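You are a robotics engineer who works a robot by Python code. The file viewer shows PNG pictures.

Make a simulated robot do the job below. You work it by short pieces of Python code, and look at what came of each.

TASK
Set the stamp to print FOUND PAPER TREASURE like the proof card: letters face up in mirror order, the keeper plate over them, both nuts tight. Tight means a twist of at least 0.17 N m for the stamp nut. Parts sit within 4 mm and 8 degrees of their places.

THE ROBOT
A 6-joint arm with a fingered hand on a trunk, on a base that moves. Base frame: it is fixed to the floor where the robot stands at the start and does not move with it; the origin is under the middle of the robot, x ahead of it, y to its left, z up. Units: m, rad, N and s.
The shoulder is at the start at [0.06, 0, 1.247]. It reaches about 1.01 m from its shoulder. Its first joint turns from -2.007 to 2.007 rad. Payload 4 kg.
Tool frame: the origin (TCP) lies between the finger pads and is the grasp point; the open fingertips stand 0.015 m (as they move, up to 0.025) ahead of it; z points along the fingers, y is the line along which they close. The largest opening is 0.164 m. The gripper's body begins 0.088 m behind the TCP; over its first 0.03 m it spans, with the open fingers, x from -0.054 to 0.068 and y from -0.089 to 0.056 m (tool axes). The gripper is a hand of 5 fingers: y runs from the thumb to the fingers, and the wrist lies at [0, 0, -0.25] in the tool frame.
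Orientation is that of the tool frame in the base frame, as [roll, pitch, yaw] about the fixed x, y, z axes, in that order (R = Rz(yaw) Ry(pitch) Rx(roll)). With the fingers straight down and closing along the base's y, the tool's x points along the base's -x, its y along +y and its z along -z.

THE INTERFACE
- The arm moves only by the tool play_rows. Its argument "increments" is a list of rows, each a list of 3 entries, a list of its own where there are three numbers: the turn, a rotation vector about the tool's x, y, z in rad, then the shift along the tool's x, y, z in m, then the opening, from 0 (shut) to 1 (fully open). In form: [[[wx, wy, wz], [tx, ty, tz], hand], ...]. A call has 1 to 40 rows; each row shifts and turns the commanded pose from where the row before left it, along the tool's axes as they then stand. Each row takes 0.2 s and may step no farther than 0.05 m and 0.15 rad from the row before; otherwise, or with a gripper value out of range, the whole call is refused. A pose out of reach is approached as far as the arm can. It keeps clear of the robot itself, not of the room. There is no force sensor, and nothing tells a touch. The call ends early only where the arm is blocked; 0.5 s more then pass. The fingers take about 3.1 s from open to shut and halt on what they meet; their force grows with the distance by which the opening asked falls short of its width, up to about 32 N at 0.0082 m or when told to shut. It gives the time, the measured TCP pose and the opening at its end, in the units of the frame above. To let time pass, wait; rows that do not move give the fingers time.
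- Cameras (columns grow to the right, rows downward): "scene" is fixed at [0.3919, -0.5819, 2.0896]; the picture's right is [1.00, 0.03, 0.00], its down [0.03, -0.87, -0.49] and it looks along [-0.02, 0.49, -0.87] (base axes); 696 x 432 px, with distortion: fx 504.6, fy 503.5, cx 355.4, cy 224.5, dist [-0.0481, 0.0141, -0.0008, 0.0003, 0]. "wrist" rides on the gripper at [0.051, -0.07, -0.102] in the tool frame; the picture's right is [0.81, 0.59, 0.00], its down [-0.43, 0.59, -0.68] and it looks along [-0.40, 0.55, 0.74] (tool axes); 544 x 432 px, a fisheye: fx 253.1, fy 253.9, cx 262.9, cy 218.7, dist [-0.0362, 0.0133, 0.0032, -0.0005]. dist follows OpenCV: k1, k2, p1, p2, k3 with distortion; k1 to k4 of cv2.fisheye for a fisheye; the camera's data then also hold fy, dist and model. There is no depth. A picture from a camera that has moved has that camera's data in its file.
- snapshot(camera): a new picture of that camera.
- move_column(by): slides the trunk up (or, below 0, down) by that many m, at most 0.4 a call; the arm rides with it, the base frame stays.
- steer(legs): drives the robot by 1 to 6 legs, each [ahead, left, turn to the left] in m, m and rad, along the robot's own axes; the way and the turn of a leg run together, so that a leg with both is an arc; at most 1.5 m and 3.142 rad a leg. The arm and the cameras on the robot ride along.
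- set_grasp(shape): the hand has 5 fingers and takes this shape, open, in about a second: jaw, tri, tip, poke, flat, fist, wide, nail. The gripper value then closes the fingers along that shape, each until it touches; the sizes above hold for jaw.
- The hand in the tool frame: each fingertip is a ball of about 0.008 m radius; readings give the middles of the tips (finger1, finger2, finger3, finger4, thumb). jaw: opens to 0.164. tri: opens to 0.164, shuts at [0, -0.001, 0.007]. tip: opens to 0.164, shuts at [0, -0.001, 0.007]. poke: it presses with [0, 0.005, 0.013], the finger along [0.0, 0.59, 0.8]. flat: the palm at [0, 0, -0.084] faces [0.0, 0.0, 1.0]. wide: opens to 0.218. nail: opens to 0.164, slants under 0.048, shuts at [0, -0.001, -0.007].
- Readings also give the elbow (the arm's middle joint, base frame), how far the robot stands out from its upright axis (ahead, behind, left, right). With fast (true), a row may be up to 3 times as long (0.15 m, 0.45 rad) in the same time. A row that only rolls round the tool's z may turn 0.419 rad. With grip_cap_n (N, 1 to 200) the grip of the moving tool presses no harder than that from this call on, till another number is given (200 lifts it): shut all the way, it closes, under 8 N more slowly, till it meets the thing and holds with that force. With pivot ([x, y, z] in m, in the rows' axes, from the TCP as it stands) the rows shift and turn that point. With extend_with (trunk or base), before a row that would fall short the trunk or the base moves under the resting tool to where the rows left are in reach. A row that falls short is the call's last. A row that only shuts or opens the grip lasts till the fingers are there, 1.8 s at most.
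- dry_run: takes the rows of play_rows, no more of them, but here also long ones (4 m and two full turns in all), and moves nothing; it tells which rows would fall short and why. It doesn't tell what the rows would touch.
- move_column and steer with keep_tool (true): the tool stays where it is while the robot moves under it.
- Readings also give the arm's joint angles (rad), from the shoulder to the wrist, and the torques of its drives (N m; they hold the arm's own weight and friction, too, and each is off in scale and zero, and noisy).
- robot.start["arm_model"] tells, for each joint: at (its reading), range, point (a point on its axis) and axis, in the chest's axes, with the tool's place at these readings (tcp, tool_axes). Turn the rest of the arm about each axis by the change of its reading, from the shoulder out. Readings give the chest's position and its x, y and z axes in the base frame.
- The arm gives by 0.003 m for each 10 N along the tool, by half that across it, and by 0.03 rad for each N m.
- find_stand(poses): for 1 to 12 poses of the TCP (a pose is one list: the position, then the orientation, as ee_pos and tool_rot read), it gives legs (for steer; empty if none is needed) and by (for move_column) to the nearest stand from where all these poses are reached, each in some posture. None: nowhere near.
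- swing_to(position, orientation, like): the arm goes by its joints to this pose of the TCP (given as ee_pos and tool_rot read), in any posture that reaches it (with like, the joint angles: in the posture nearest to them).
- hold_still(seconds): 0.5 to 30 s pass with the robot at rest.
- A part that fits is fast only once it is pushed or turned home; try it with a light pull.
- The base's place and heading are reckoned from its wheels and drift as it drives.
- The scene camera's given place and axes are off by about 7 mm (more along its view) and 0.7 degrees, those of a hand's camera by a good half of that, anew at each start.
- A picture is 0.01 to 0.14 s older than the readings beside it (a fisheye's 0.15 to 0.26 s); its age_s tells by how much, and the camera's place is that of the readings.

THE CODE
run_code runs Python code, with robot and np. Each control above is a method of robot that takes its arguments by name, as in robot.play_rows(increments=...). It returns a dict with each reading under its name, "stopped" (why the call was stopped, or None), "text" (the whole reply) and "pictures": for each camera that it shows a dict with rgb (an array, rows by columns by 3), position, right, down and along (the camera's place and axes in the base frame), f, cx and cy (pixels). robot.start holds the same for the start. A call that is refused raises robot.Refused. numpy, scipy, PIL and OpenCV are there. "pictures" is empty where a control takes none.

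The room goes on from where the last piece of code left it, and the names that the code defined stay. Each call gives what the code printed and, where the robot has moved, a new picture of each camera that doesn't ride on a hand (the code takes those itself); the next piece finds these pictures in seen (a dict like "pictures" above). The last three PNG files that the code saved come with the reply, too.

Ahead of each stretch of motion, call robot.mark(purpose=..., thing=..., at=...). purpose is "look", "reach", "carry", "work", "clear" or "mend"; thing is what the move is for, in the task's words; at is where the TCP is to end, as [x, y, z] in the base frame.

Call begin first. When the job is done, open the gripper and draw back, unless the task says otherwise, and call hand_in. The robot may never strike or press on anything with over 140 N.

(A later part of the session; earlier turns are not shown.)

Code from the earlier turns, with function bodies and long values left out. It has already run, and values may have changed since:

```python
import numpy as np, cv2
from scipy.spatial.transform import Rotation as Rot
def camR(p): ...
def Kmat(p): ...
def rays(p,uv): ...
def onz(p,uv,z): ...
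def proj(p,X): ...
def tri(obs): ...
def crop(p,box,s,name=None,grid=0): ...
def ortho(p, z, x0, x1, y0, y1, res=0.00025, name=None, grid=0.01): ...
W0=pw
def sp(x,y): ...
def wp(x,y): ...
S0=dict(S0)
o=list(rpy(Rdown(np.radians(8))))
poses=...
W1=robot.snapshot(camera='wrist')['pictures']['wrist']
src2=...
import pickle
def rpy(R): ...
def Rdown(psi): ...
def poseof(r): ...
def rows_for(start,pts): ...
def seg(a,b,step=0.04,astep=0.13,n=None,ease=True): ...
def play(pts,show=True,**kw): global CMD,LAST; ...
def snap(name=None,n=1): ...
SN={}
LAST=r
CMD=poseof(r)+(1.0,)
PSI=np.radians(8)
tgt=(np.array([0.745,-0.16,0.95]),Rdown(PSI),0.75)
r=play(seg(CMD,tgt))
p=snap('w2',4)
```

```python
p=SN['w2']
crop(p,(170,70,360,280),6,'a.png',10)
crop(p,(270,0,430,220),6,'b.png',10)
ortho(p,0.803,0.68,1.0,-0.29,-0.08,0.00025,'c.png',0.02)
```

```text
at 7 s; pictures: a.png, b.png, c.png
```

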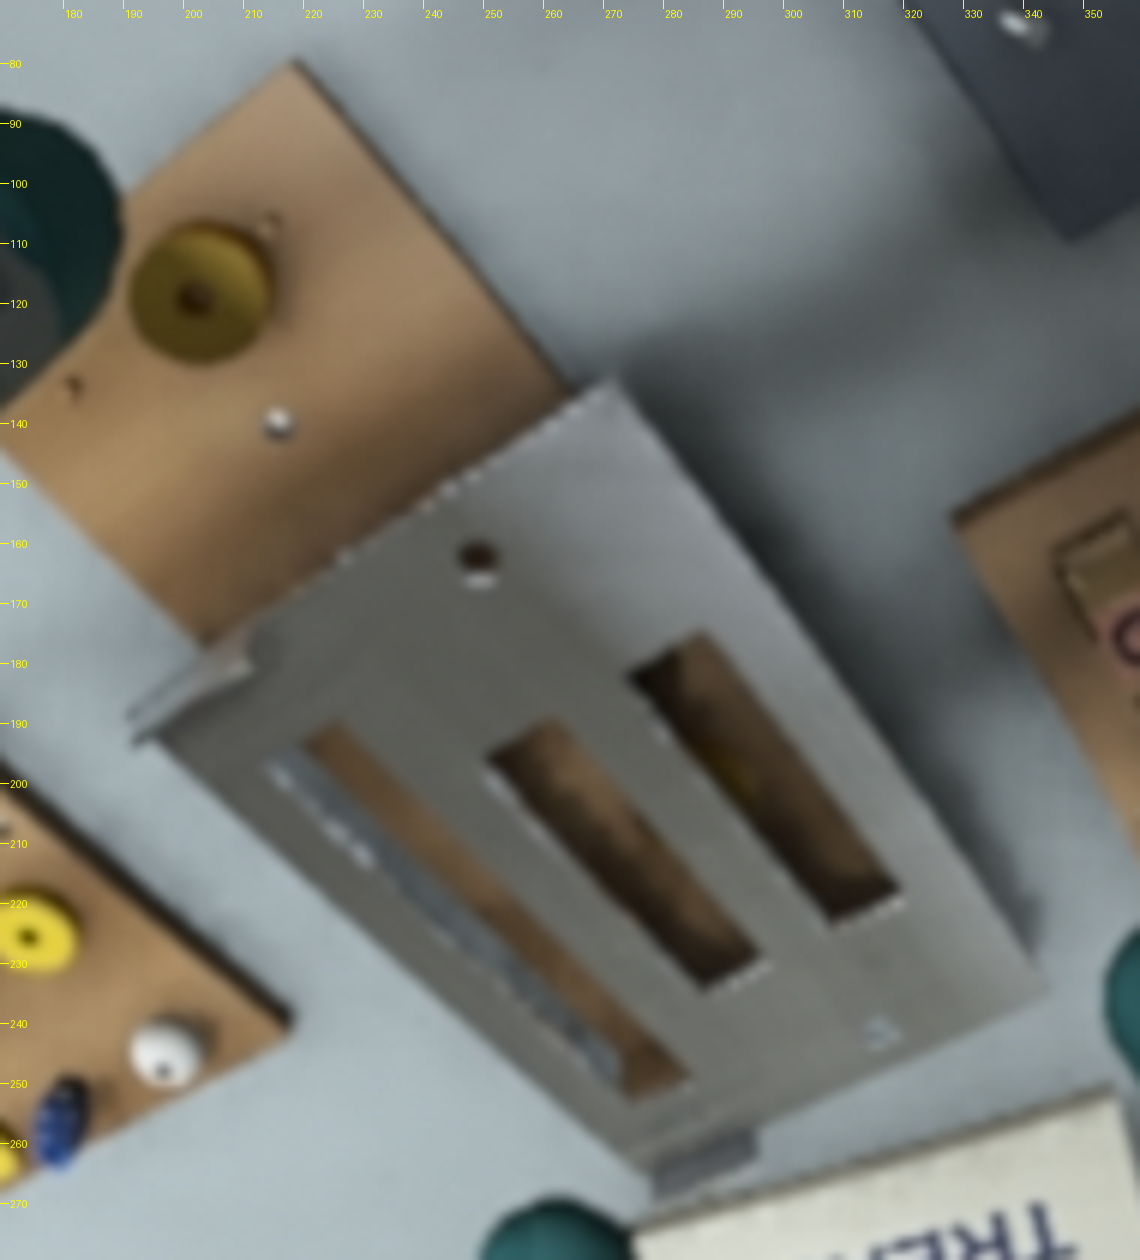

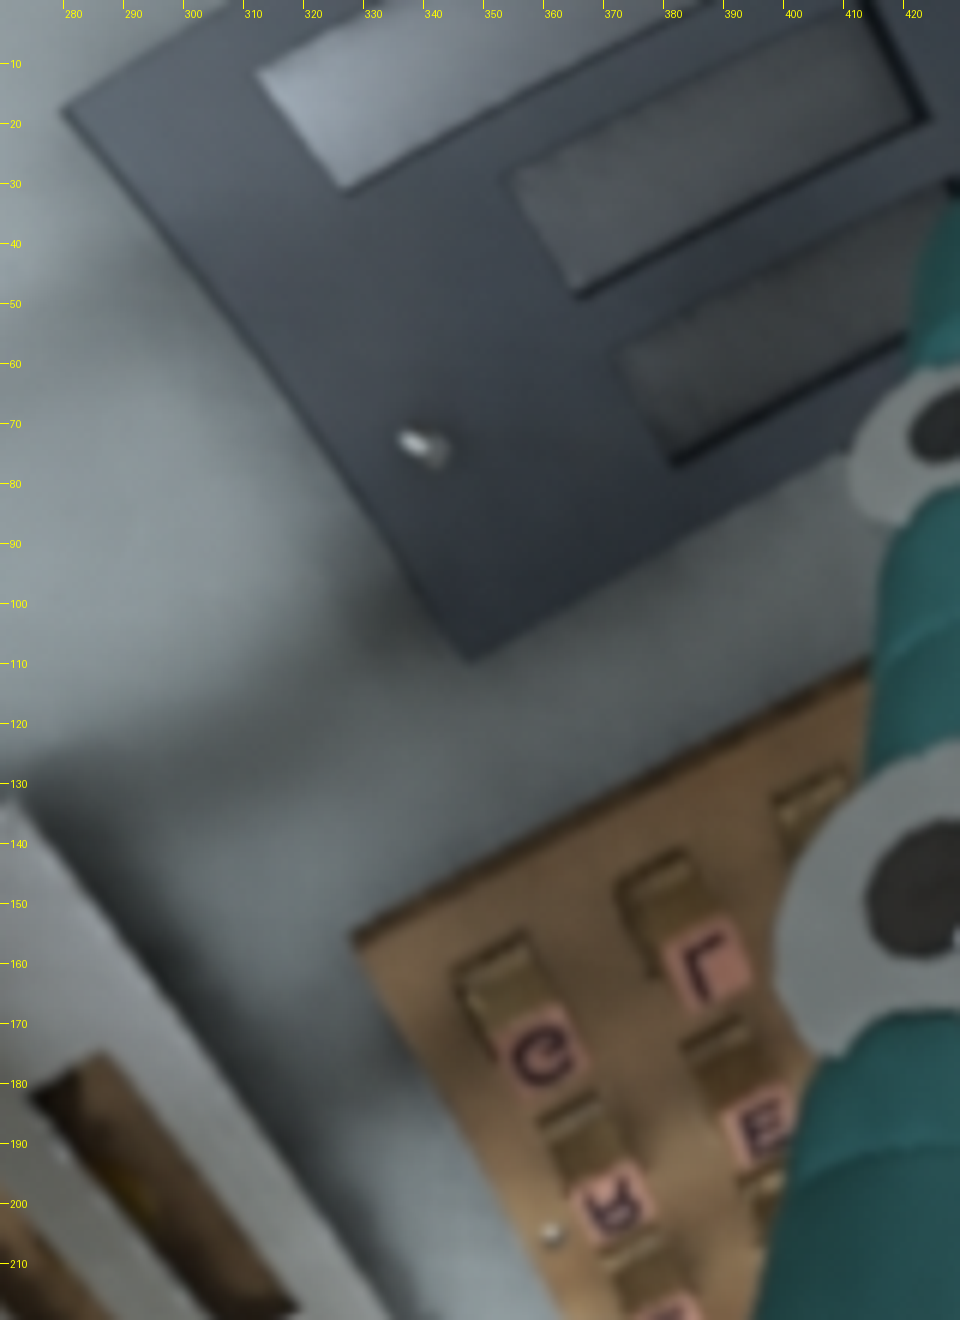

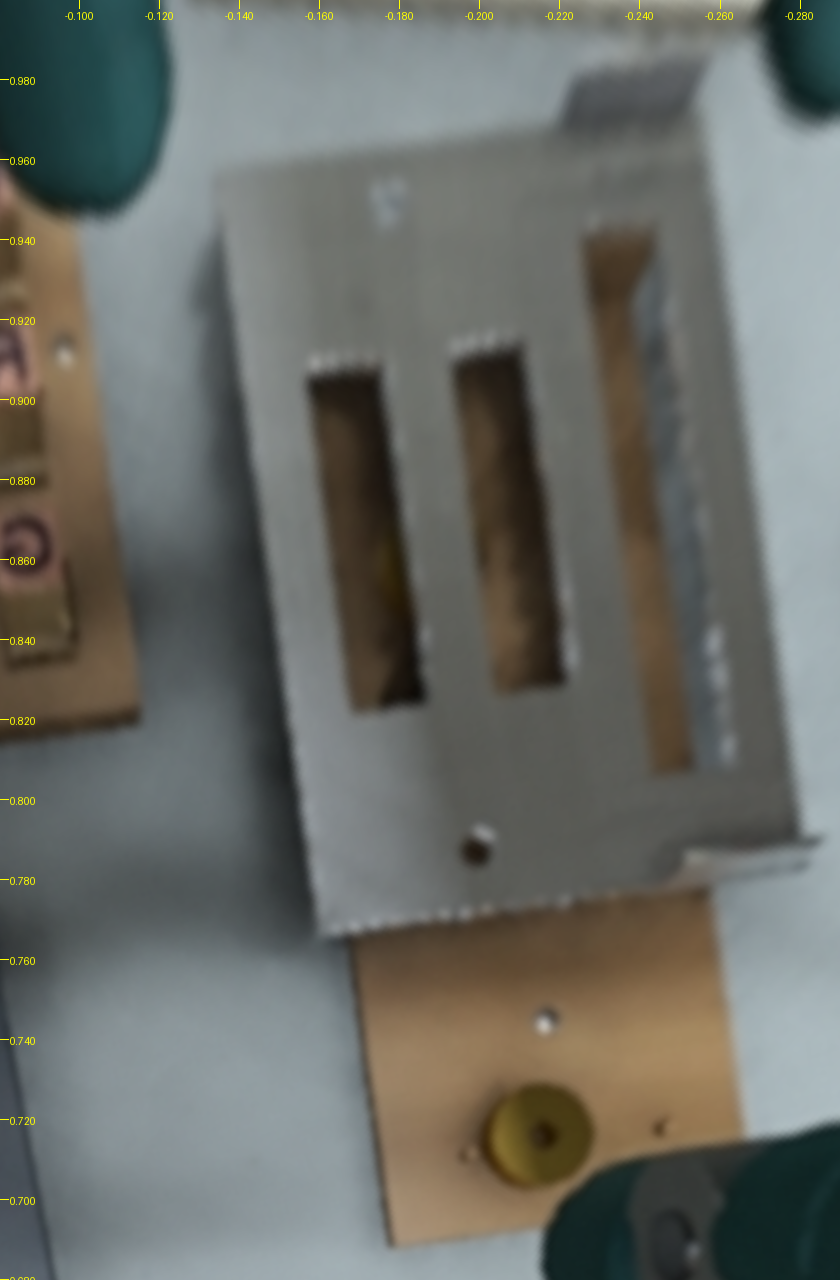

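```python
tgt=(np.array([0.735,0.0,0.89]),Rdown(PSI),0.7)
robot.mark(purpose='reach',thing='letters in the tray',at=list(tgt[0]))
r=play(seg(CMD,tgt)); print(r['fingertips'])
p=snap('w3',4); crop(p,(0,0,544,432),2.5,'a.png',50)
```

```text
t 8.7 pos [0.7374 0.004  0.8897] err mm [ 2.4  4.  -0.3] rot err [ 0.0018  0.0019 -0.0004] open 0.1141
[[0.1128, -0.0366, -0.011], [0.0377, 0.0531, 0.0069], [-0.0379, 0.0522, 0.0075], [-0.1135, -0.037, -0.0104], [0.0004, -0.064, 0.0069]]
at 9 s; pictures: scene, a.png
```

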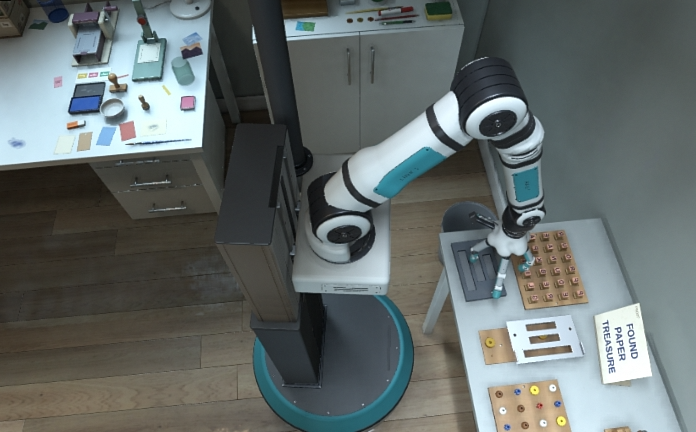

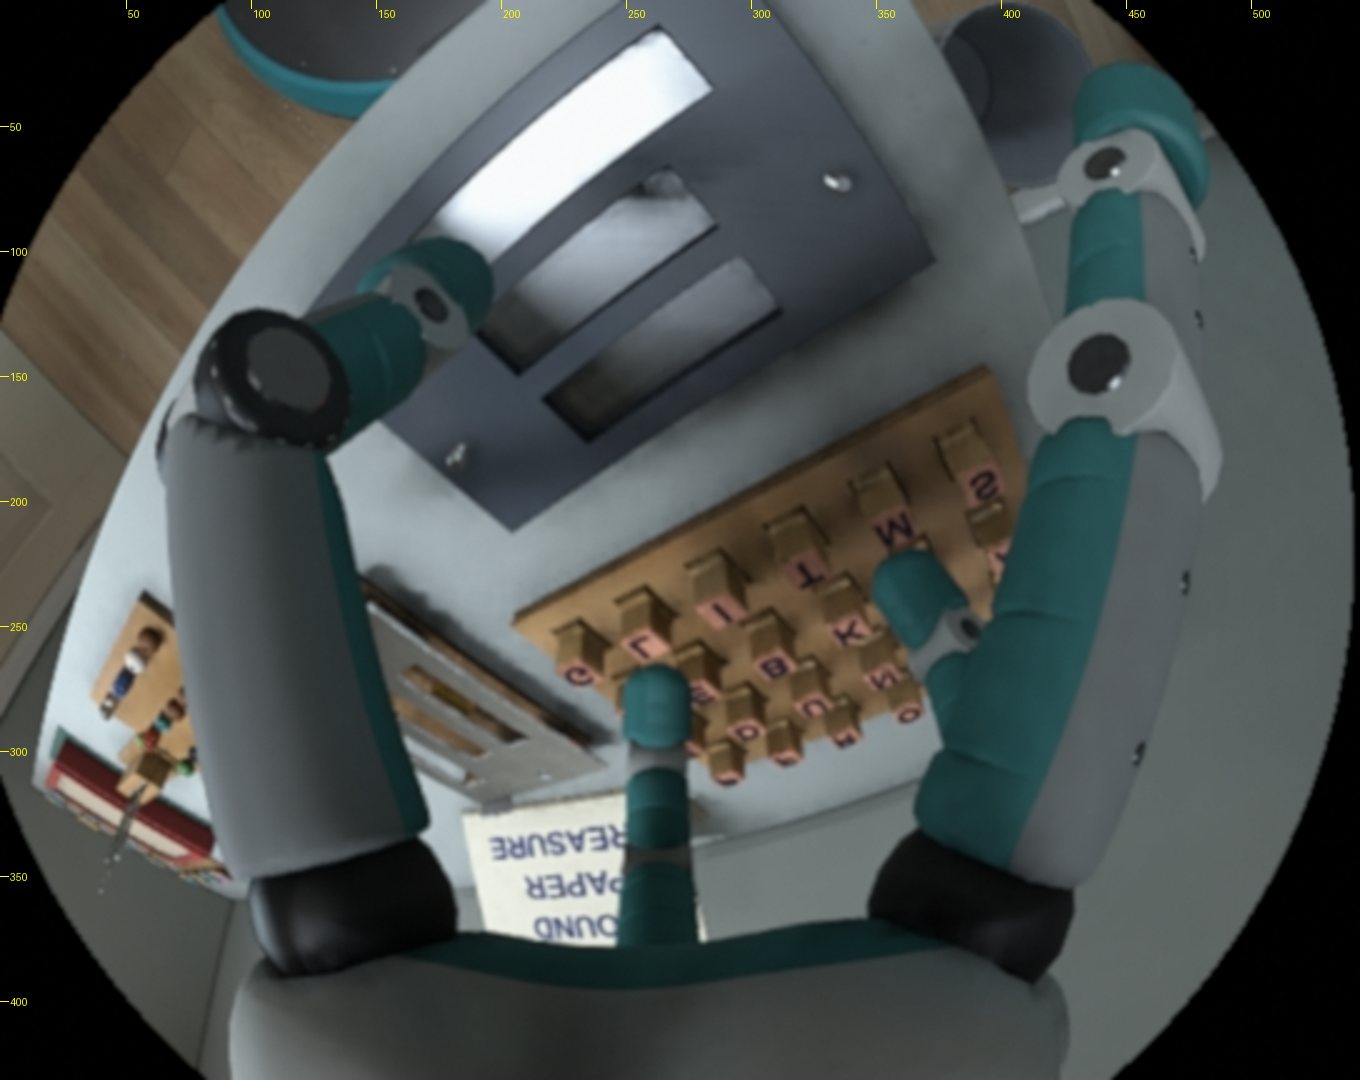

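```python
print(r['text'])
p=SN['w3']
print(p['position'],p['age_s'])
Rc=camR(p); P,R=p['tcp']; print(R.T@(p['position']-P), R.T@Rc)
q=robot.snapshot(camera='wrist'); print(q['text'], q['taken'])
crop(p,(140,0,390,230),5,'a.png',10)
crop(p,(195,135,425,325),6,'b.png',10)
ortho(p,0.789,0.61,0.82,-0.12,0.13,0.0002,'c.png',0.02)
```

```text
t: 8.7
ee_pos: [0.7374, 0.004, 0.8897]
tool_rot: [-3.14, -0.002, 1.71]
opening: 0.1141
shape: tip
fingertips: [[0.1128, -0.0366, -0.011], [0.0377, 0.0531, 0.0069], [-0.0379, 0.0522, 0.0075], [-0.1135, -0.037, -0.0104], [0.0004, -0.064, 0.0069]]
joint angles: [-0.201, 0.634, 0.0, 2.166, 0.009, 0.342, 0.051]
joint torques: [1.29, -17.42, -0.25, -4.79, 0.1, -0.06, -0.12]
elbow: [0.5676, -0.0325, 1.509]
joints allow a turn about the tool's z of: [2.967, -2.967]
trunk travel left (down, up): [-0.775, 0.215]
robot x, y, heading: [0.2684, -0.0776, -0.0]
stands out: [0.548, 0.343, 0.308, 0.308]
chest position: [0.2732, -0.0778, 1.2472]
chest axes: [[1.0, -0.0022, -0.0015], [0.0022, 1.0, -0.0013], [0.0015, 0.0013, 1.0]]
[0.6603 0.0469 0.9915] 0.212
[ 0.05338649 -0.0705635  -0.10158118] [[ 8.09050934e-01 -4.32294098e-01 -3.98193922e-01]
 [ 5.87738369e-01  5.95583925e-01  5.47579581e-01]
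 [ 4.42477612e-04 -6.77053617e-01  7.35933559e-01]]
taken
at 9 s; pictures: a.png, b.png, c.png
```

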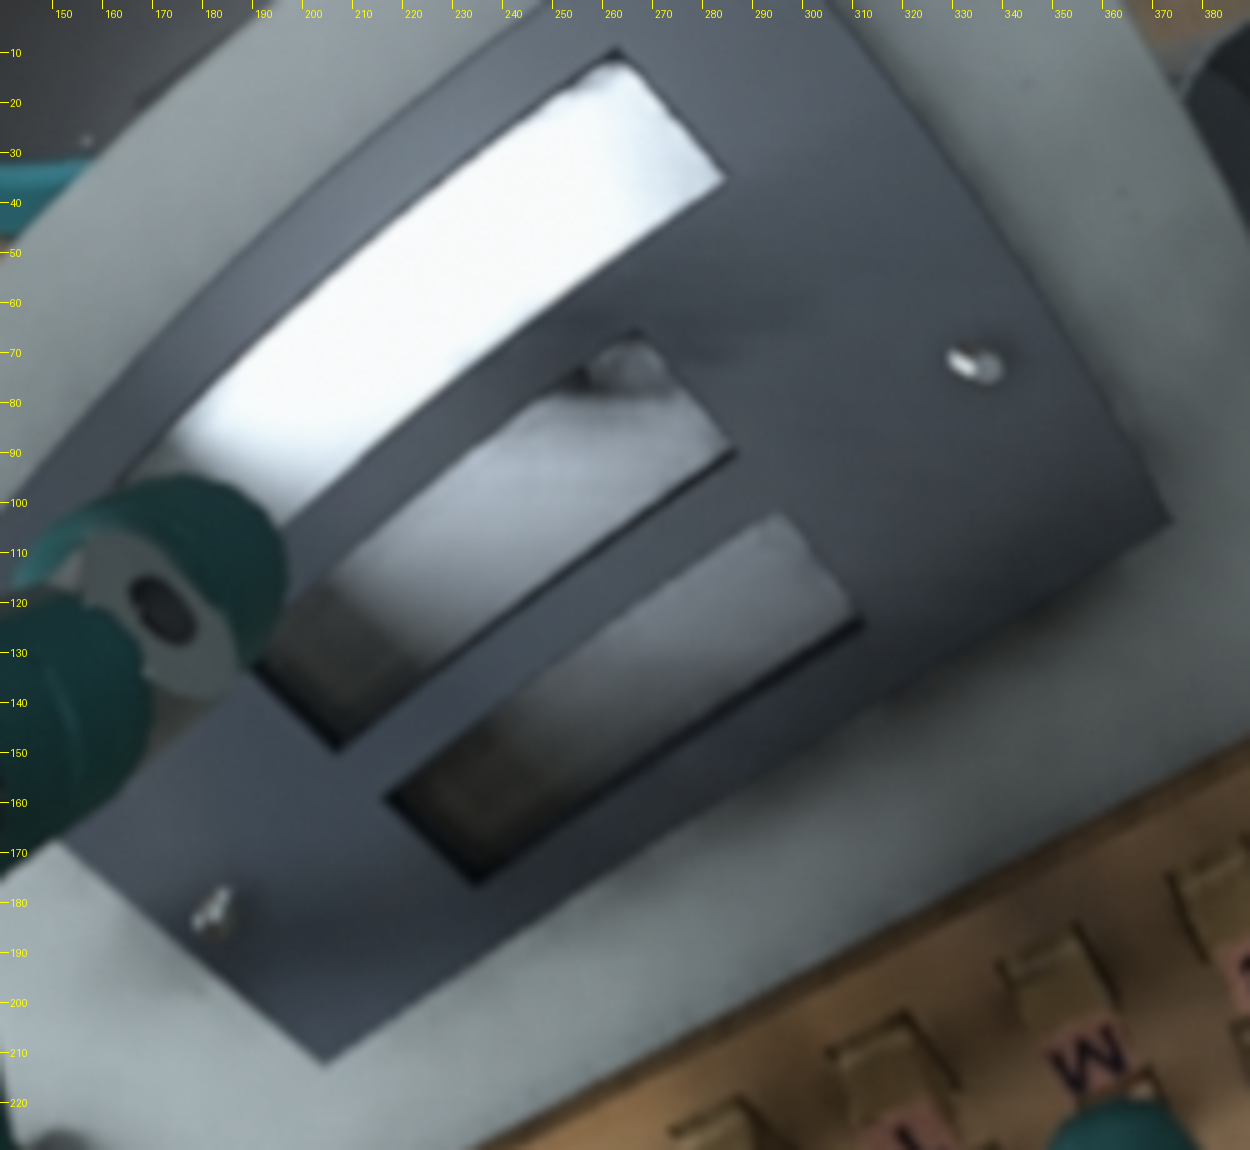

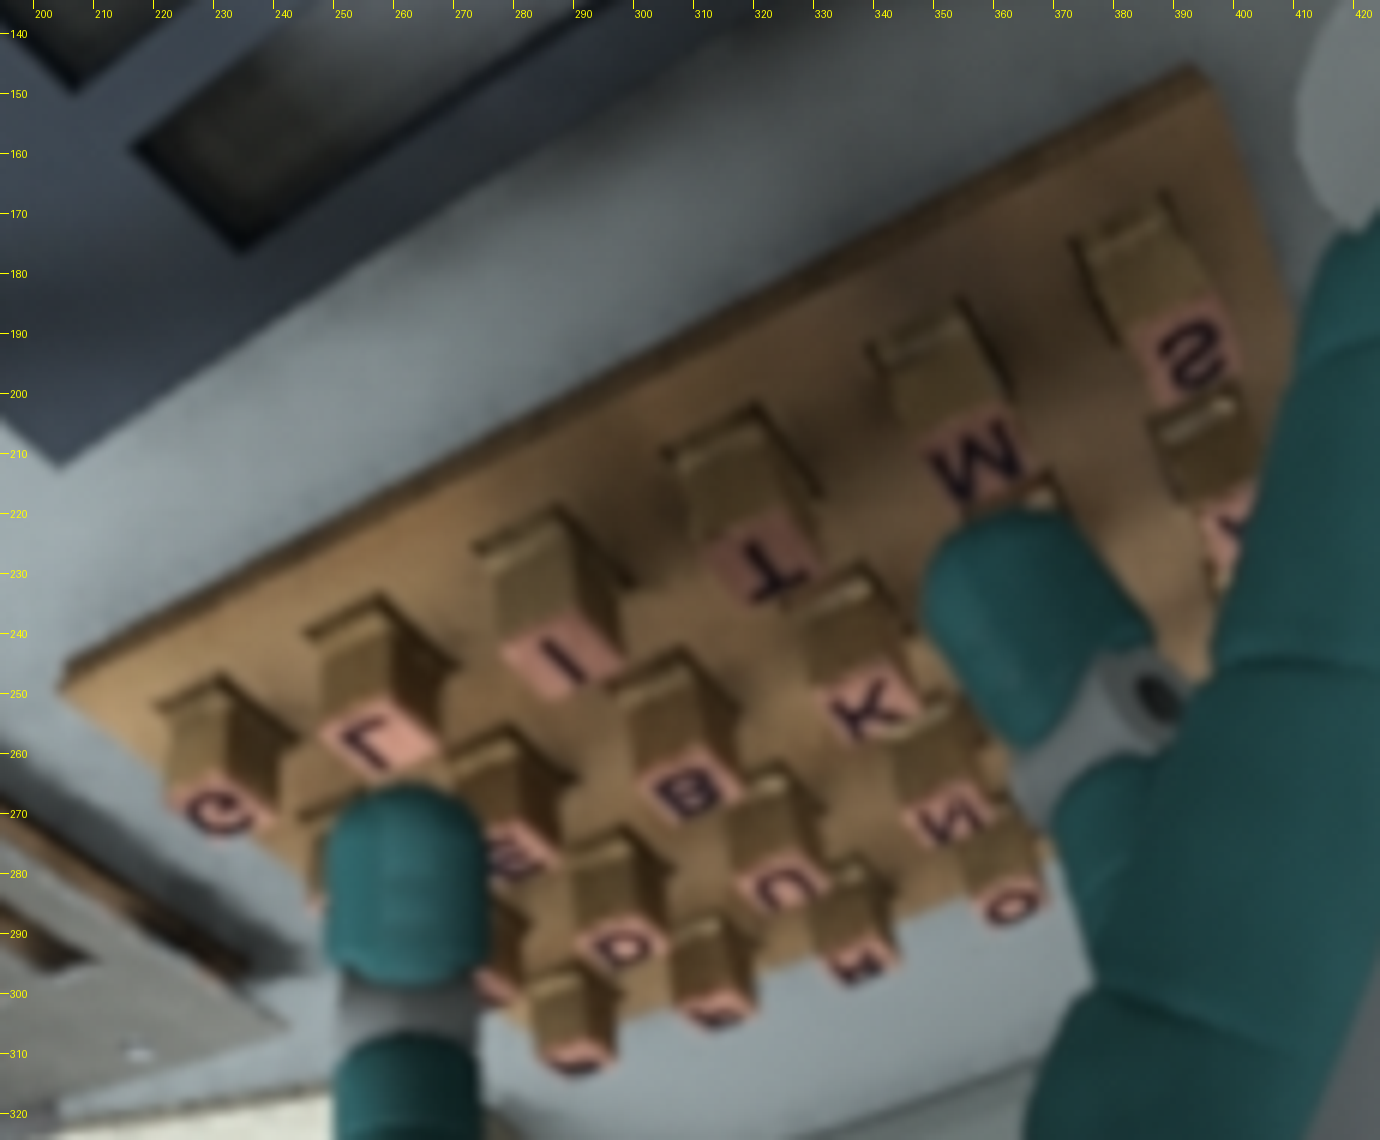

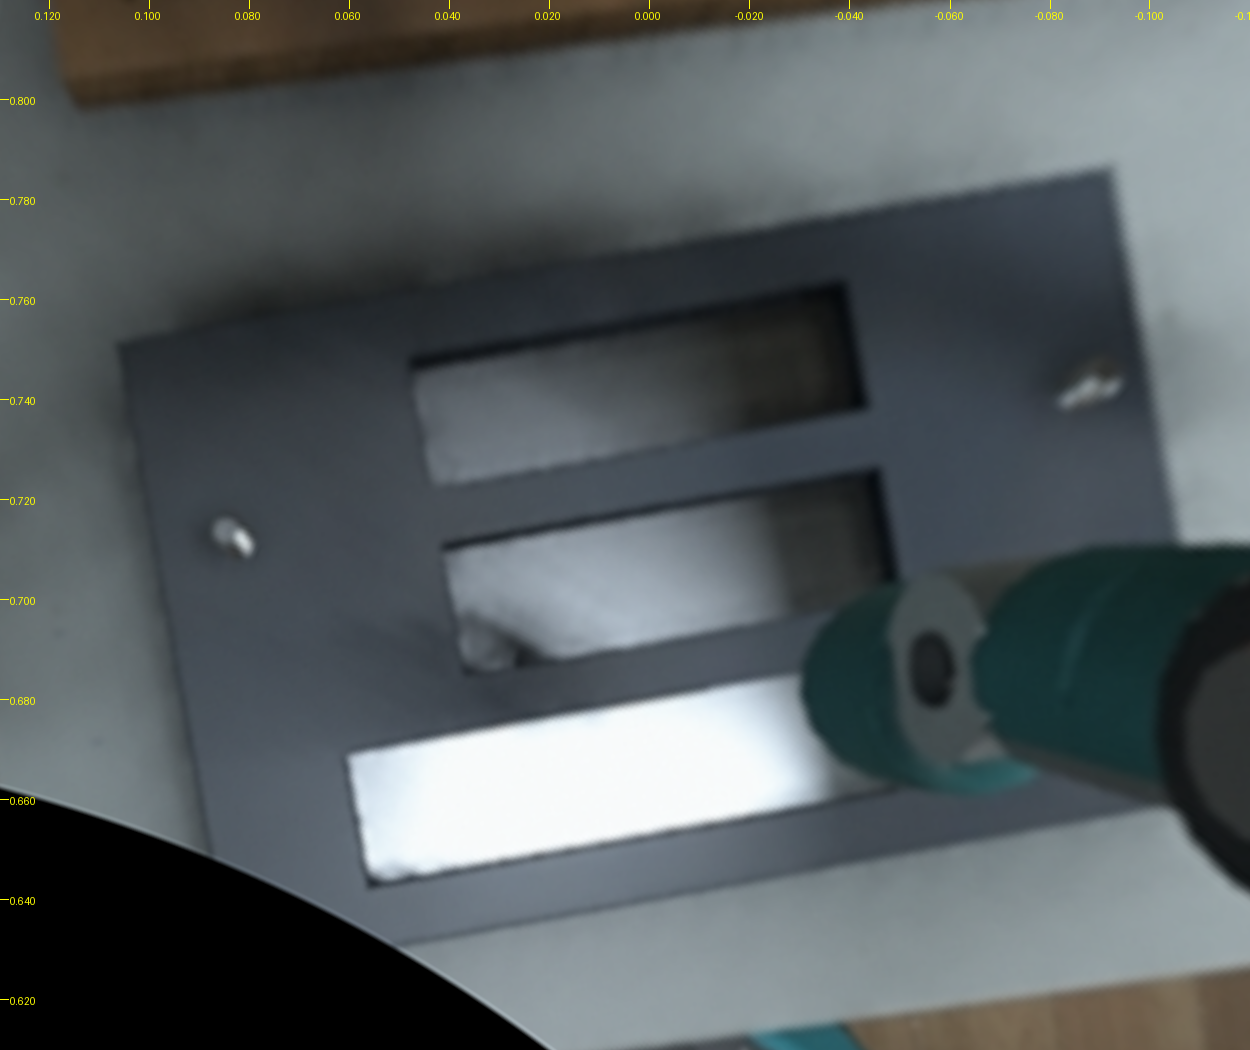

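```python
P0,R0=poseof(robot.start)
CAM_T=R0.T@(W0['position']-P0); CAM_R=R0.T@camR(W0)
print(CAM_T,CAM_R)
for k in ['w1','w2','w3']:
    p=SN[k]; P,R=p['tcp']; print(k,R.T@(p['position']-P), Rot.from_matrix((R.T@camR(p))@CAM_R.T).as_rotvec())
tgt=(np.array([0.905,0.03,0.90]),Rdown(PSI),0.65)
robot.mark(purpose='reach',thing='letters in the tray',at=list(tgt[0]))
r=play(seg(CMD,tgt,step=0.035)); print(r['fingertips'])
p=snap('w4',4); crop(p,(0,0,544,432),2.5,'a.png',50)
P,R=p['tcp']; print(R.T@(p['position']-P))
ortho(p,0.812,0.79,1.03,-0.12,0.15,0.00025,'b.png',0.02)
```

```text
[ 0.05114534 -0.06963026 -0.10195666] [[ 0.80855028 -0.43160372 -0.39995584]
 [ 0.58842594  0.59440264  0.54812444]
 [ 0.00116226 -0.67853057  0.73457125]]
w1 [ 0.04999258 -0.06873917 -0.1008595 ] [0.00010788 0.00254394 0.00092644]
w2 [ 0.05174102 -0.07031921 -0.10228199] [ 0.00021856  0.00147318 -0.00099235]
w3 [ 0.05338649 -0.0705635  -0.10158118] [ 0.00120183  0.00176379 -0.00084892]
t 10.3 pos [0.9053 0.0277 0.8994] err mm [ 0.3 -2.3 -0.6] rot err [ 0.0036  0.0031 -0.0004] open 0.1067
[[0.1125, -0.0359, -0.0112], [0.0357, 0.0494, 0.0065], [-0.0367, 0.0501, 0.0068], [-0.1118, -0.0359, -0.0114], [0.0007, -0.0603, 0.0071]]
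[ 0.05295325 -0.07115881 -0.10170485]
at 10 s; pictures: scene, a.png, b.png
```

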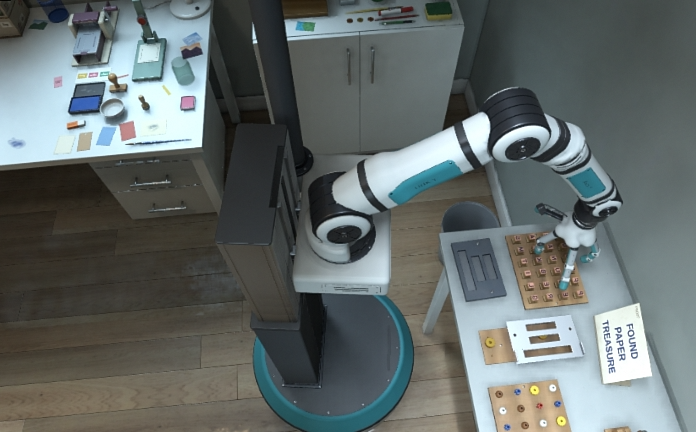

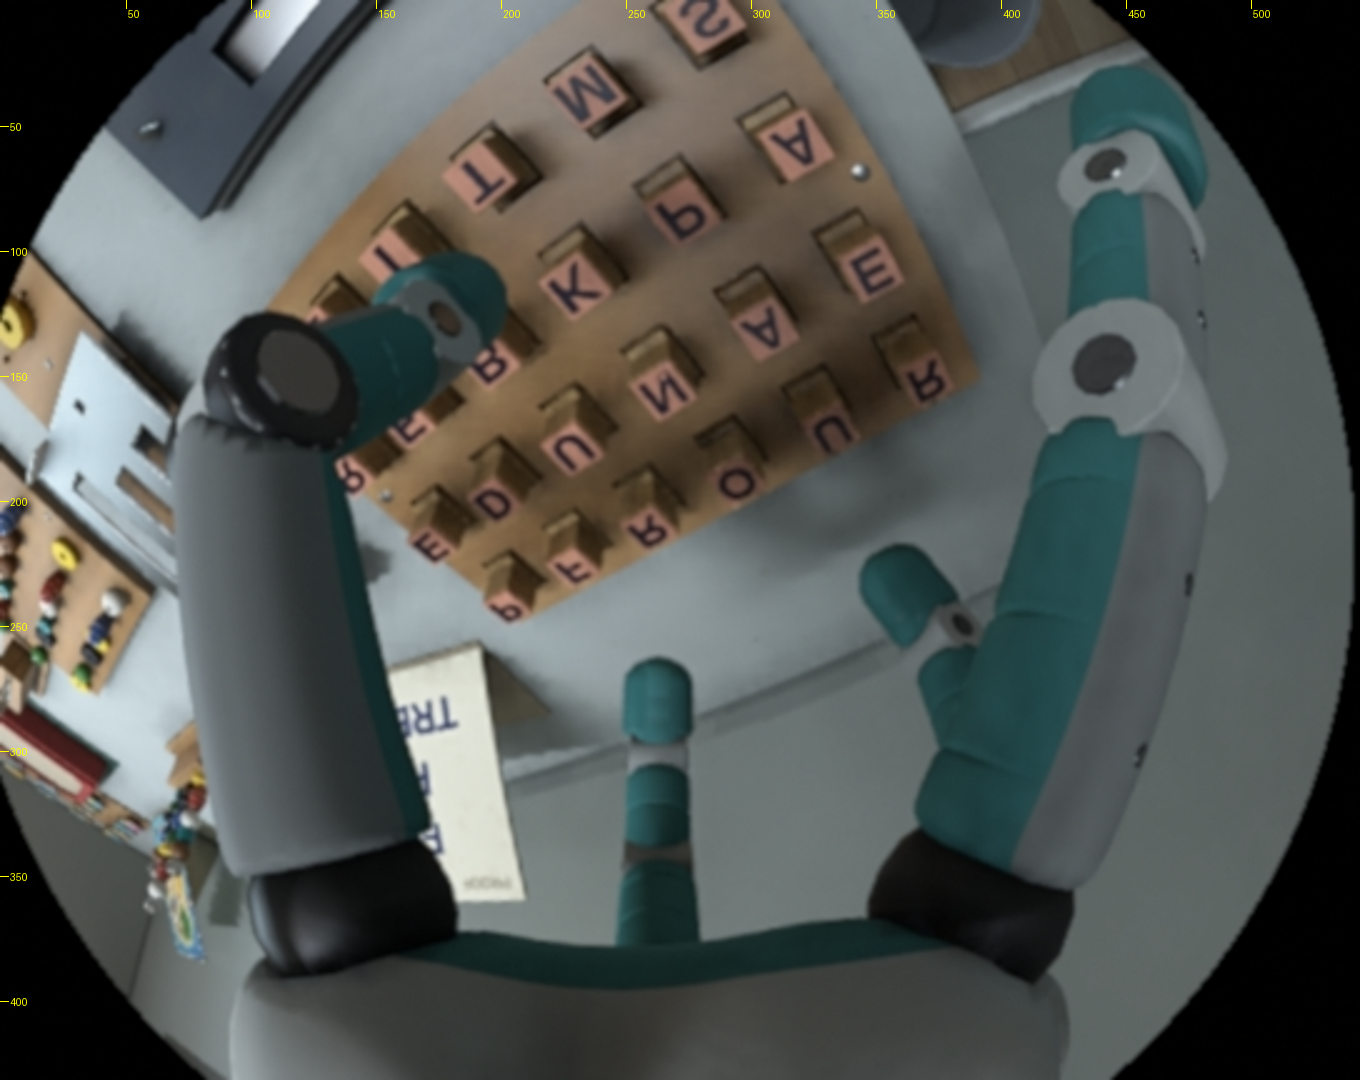

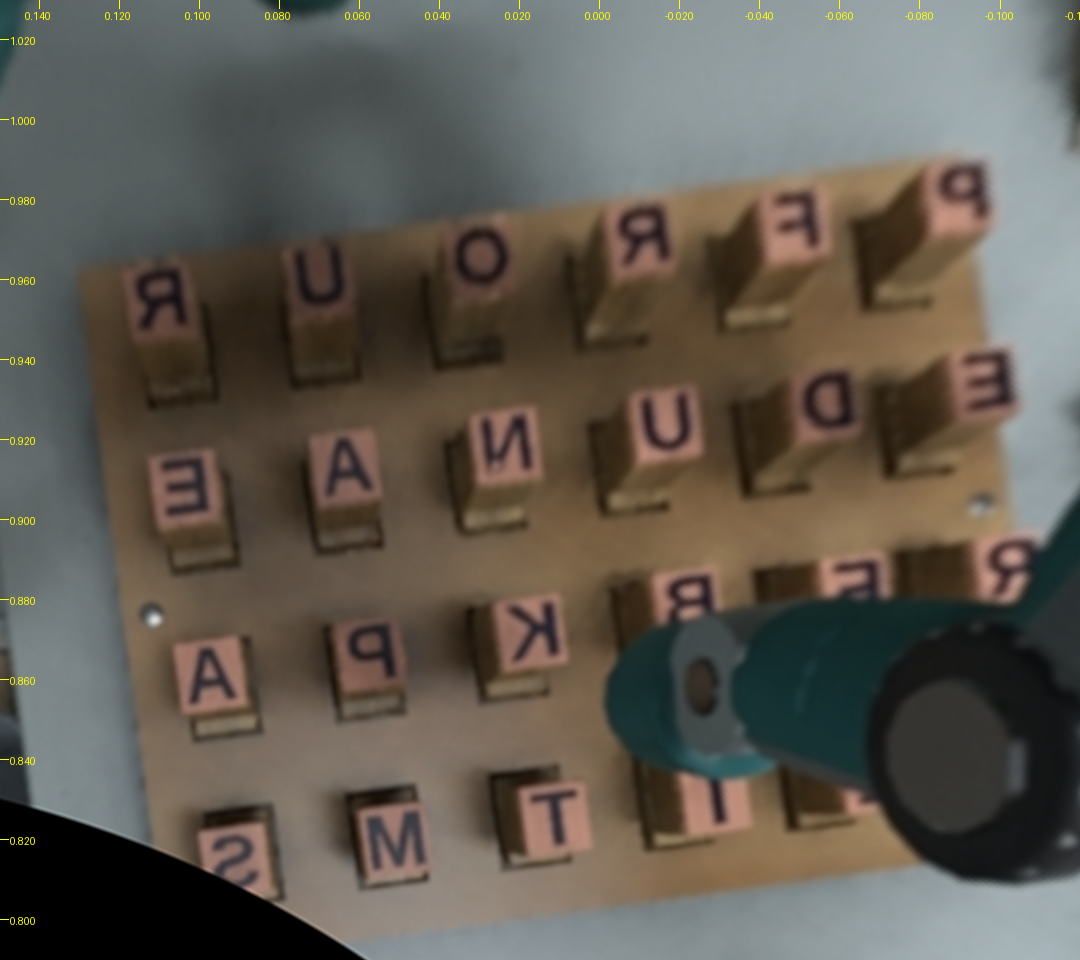

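```python
crop(SN['w4'],(150,0,400,255),5,'a.png',10)
crop(SN['w4'],(0,0,160,210),6,'b.png',10)
crop(SN['w2'],(320,60,500,250),6,'c.png',10)
```

```text
at 10 s; pictures: a.png, b.png, c.png
```

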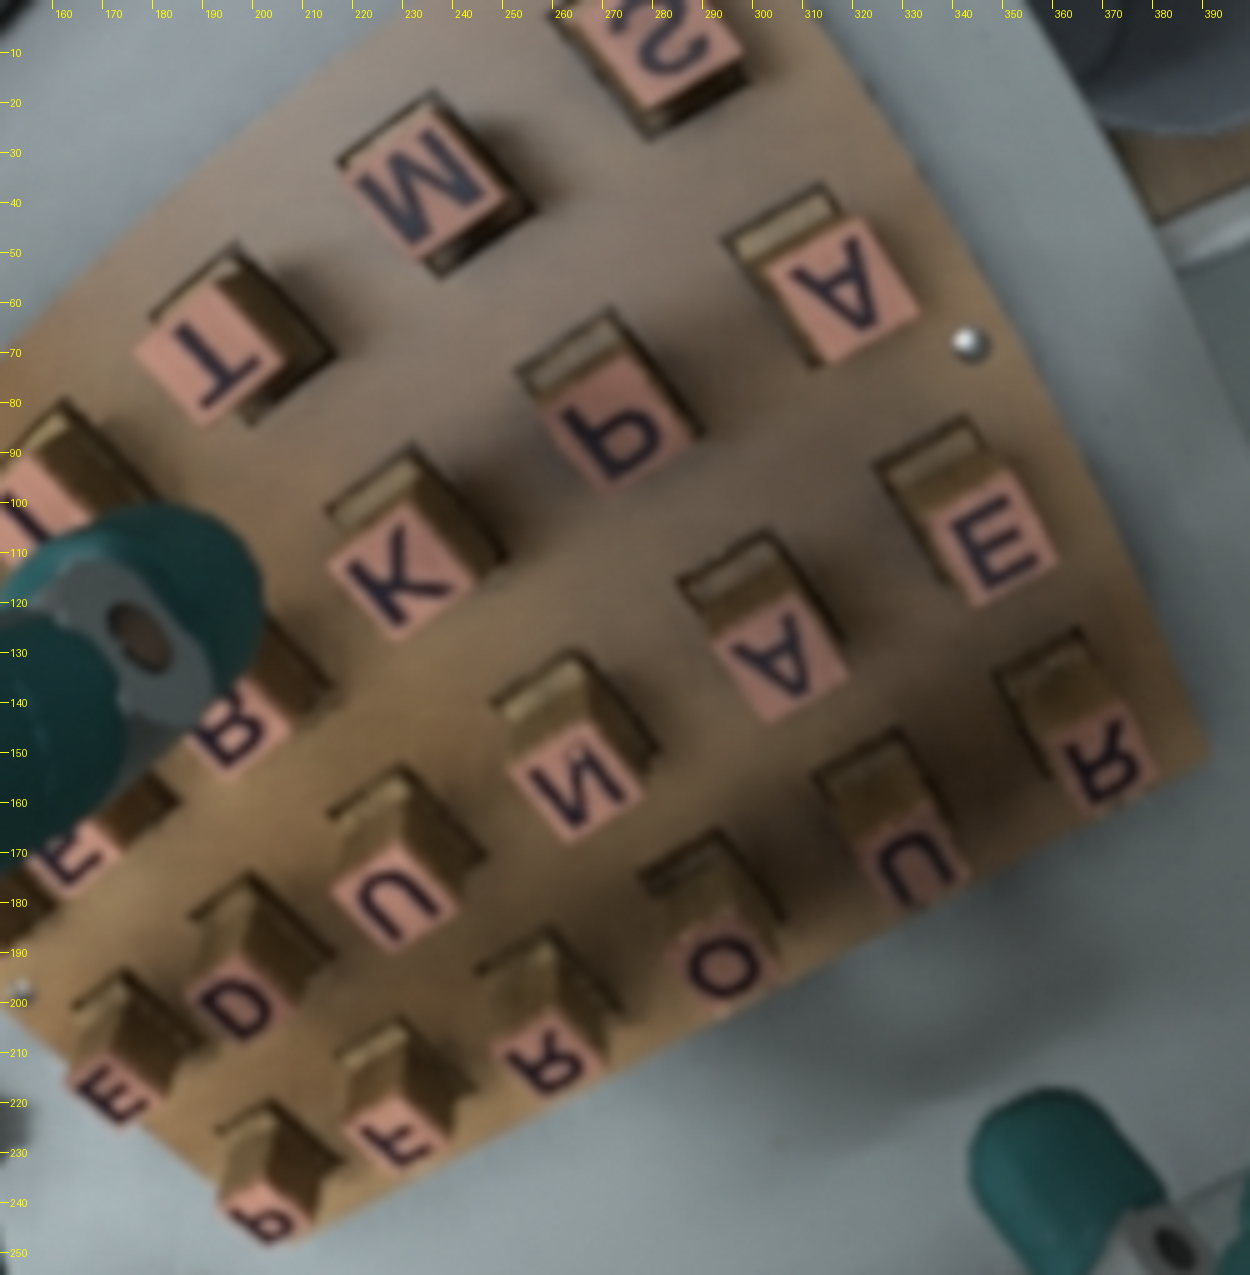

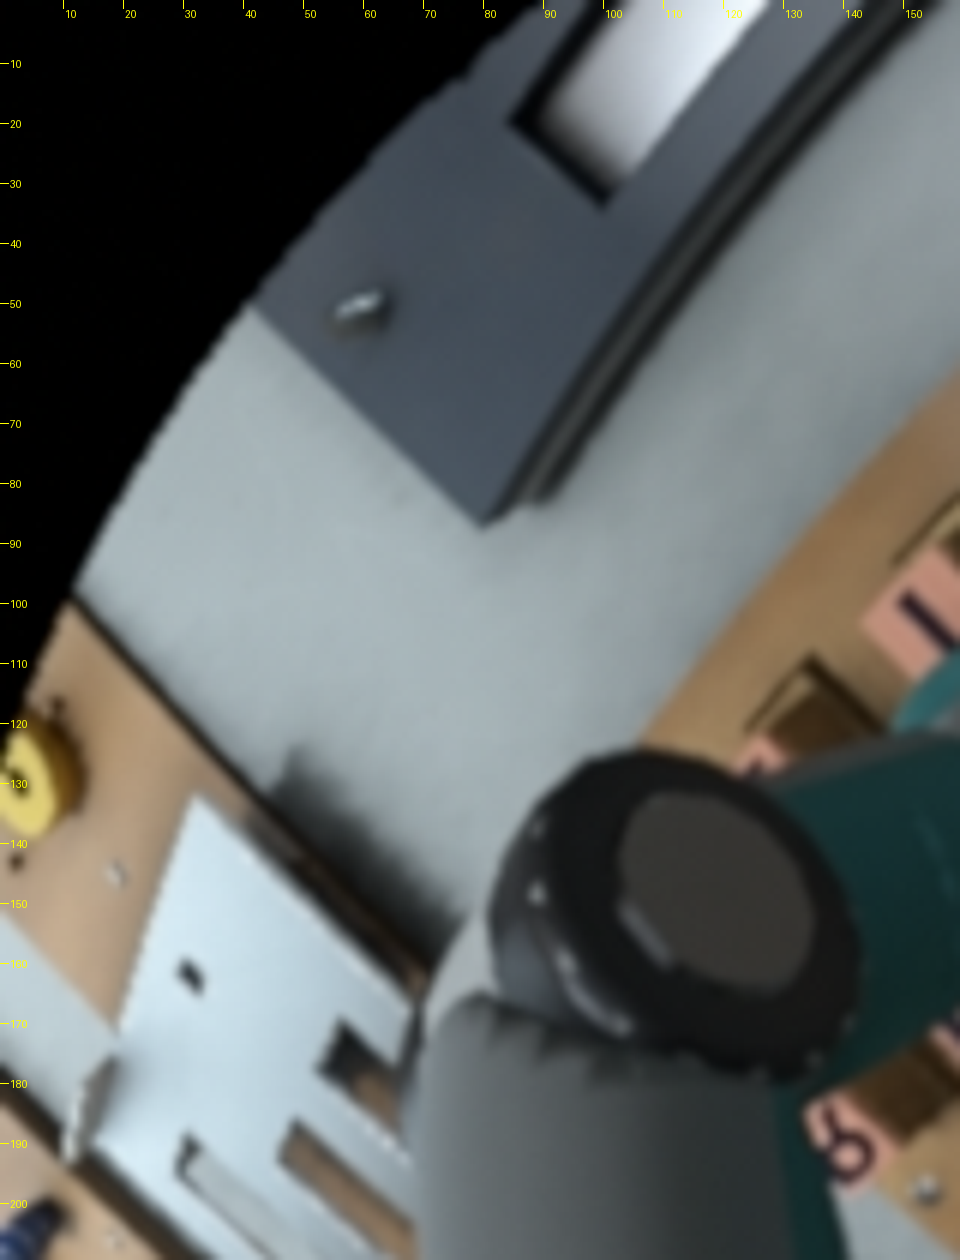

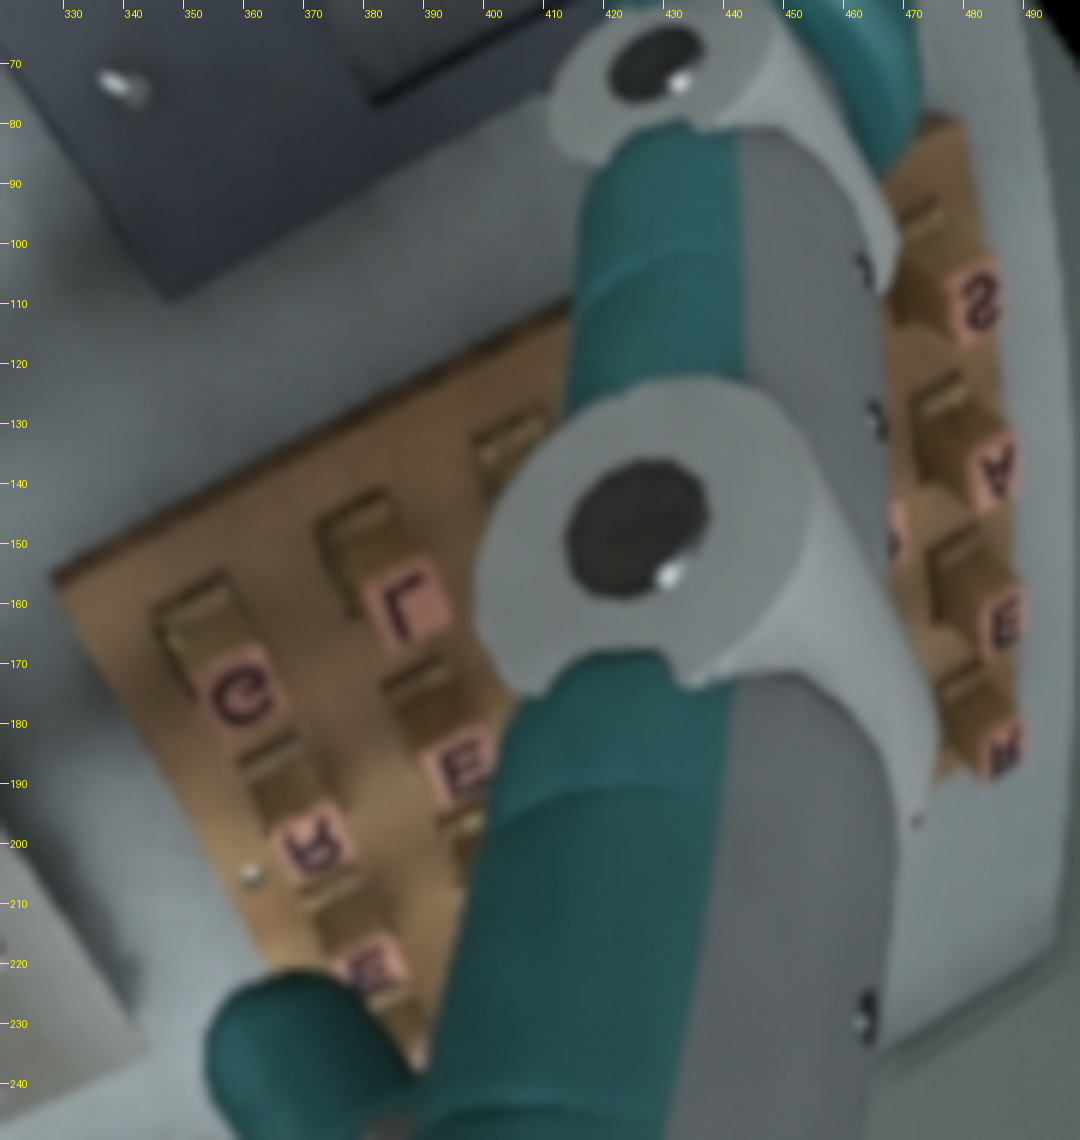

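```python
from scipy.optimize import least_squares
def cp(x0,y0,s): return lambda x,y:(x0+x/s-.5,y0+y/s-.5)
OBS=[]
def add(view,f,d):
    for k,v in d.items(): OBS.append((view,k,f(*v)))
# slot corners: ('s',row,su,sv) su=+1 far, sv=+1 left
add('w3',cp(140,0,5),{('s',0,1,1):(866,623),('s',0,1,-1):(475,888),('s',0,-1,-1):(382,797),('s',0,-1,1):(780,511),
 ('s',1,1,1):(739,453),('s',1,1,-1):(337,755),('s',1,-1,1):(637,327),('s',2,1,1):(727,178),('s',2,-1,1):(617,46),('b',1,1):(1174,521),('b',1,-1):(325,1066)})
add('w2',cp(270,0,6),{('b',-1,-1):(60,108),('b',1,-1):(471,664),('s',2,-1,-1):(253,70),('s',2,1,-1):(346,196),('s',1,-1,-1):(500,174),('s',1,1,-1):(579,302),('s',1,1,1):(932,119),('s',0,-1,-1):(612,351),('s',0,1,-1):(675,470)})
add('w4',cp(0,0,6),{('b',1,-1):(480,529),('s',0,1,-1):(604,210),('s',0,-1,-1):(506,122)})
add('w4',cp(150,0,5),{('l',3,1):(422,188),('l',3,2):(210,353),('l',2,0):(841,290),('l',2,1):(616,420),('l',2,2):(402,571),('l',1,0):(994,539),('l',1,1):(780,655),('l',1,2):(578,782),('l',1,3):(394,897),('l',1,4):(241,1002),('l',1,5):(113,1088),
 ('l',0,0):(1107,762),('l',0,1):(915,862),('l',0,2):(724,964),('l',0,3):(549,1059),('l',0,4):(396,1140),('l',0,5):(263,1216),('p','scrL'):(968,344),('p','scrR'):(20,990),('t',1,1):(1213,752)})
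add('w3',cp(195,135,6),{('l',3,0):(1193,353),('l',3,1):(978,462),('l',3,2):(768,567),('l',3,3):(563,661),('l',3,4):(381,744),('l',3,5):(219,811),('l',2,2):(870,706),('l',2,3):(691,789),('l',1,2):(949,823),('l',1,3):(783,886),('l',1,4):(621,945),('l',0,2):(1011,904),('l',0,3):(858,964),('t',-1,-1):(57,690),('t',-1,1):(1208,82)})
add('w2',cp(320,60,6),{('l',3,5):(243,693),('l',3,4):(409,603),('l',2,5):(311,845),('l',3,0):(980,298),('l',2,0):(996,472),('l',1,0):(1003,623),('l',0,0):(1003,751),('p','scrR'):(251,873),('t',-1,-1):(54,590)})
add('w2',cp(170,70,6),{('p','plNL'):(612,378),('p','scrB'):(278,424),('p','nut'):(196,302)})
add('w4',cp(0,0,6),{('p','plNL'):(193,793),('p','scrB'):(116,876),('p','nut'):(20,783)})
# scene
add('S',sp_ if False else cp(430,210,7),{('b',-1,1):(151,234),('b',1,1):(414,197),('b',1,-1):(537,592),('b',-1,-1):(254,634),('t',-1,1):(530,180),('t',-1,-1):(668,690),('t',1,-1):(1110,645),('p','plNL'):(534,780),('p','scrB'):(494,946),('p','nut'):(422,926),('p','scrR'):(886,654),
 ('l',3,0):(613,196),('l',3,2):(660,357),('l',3,3):(685,441),('l',3,4):(708,527),('l',3,5):(736,615),('l',0,5):(1053,582),('l',1,4):(920,504),('l',0,2):(966,328),('l',2,3):(792,431),('l',1,1):(841,258)})
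crop(SN['w1'],(200,140,400,310),6,'a.png',10)
```

```text
at 10 s; pictures: a.png
```

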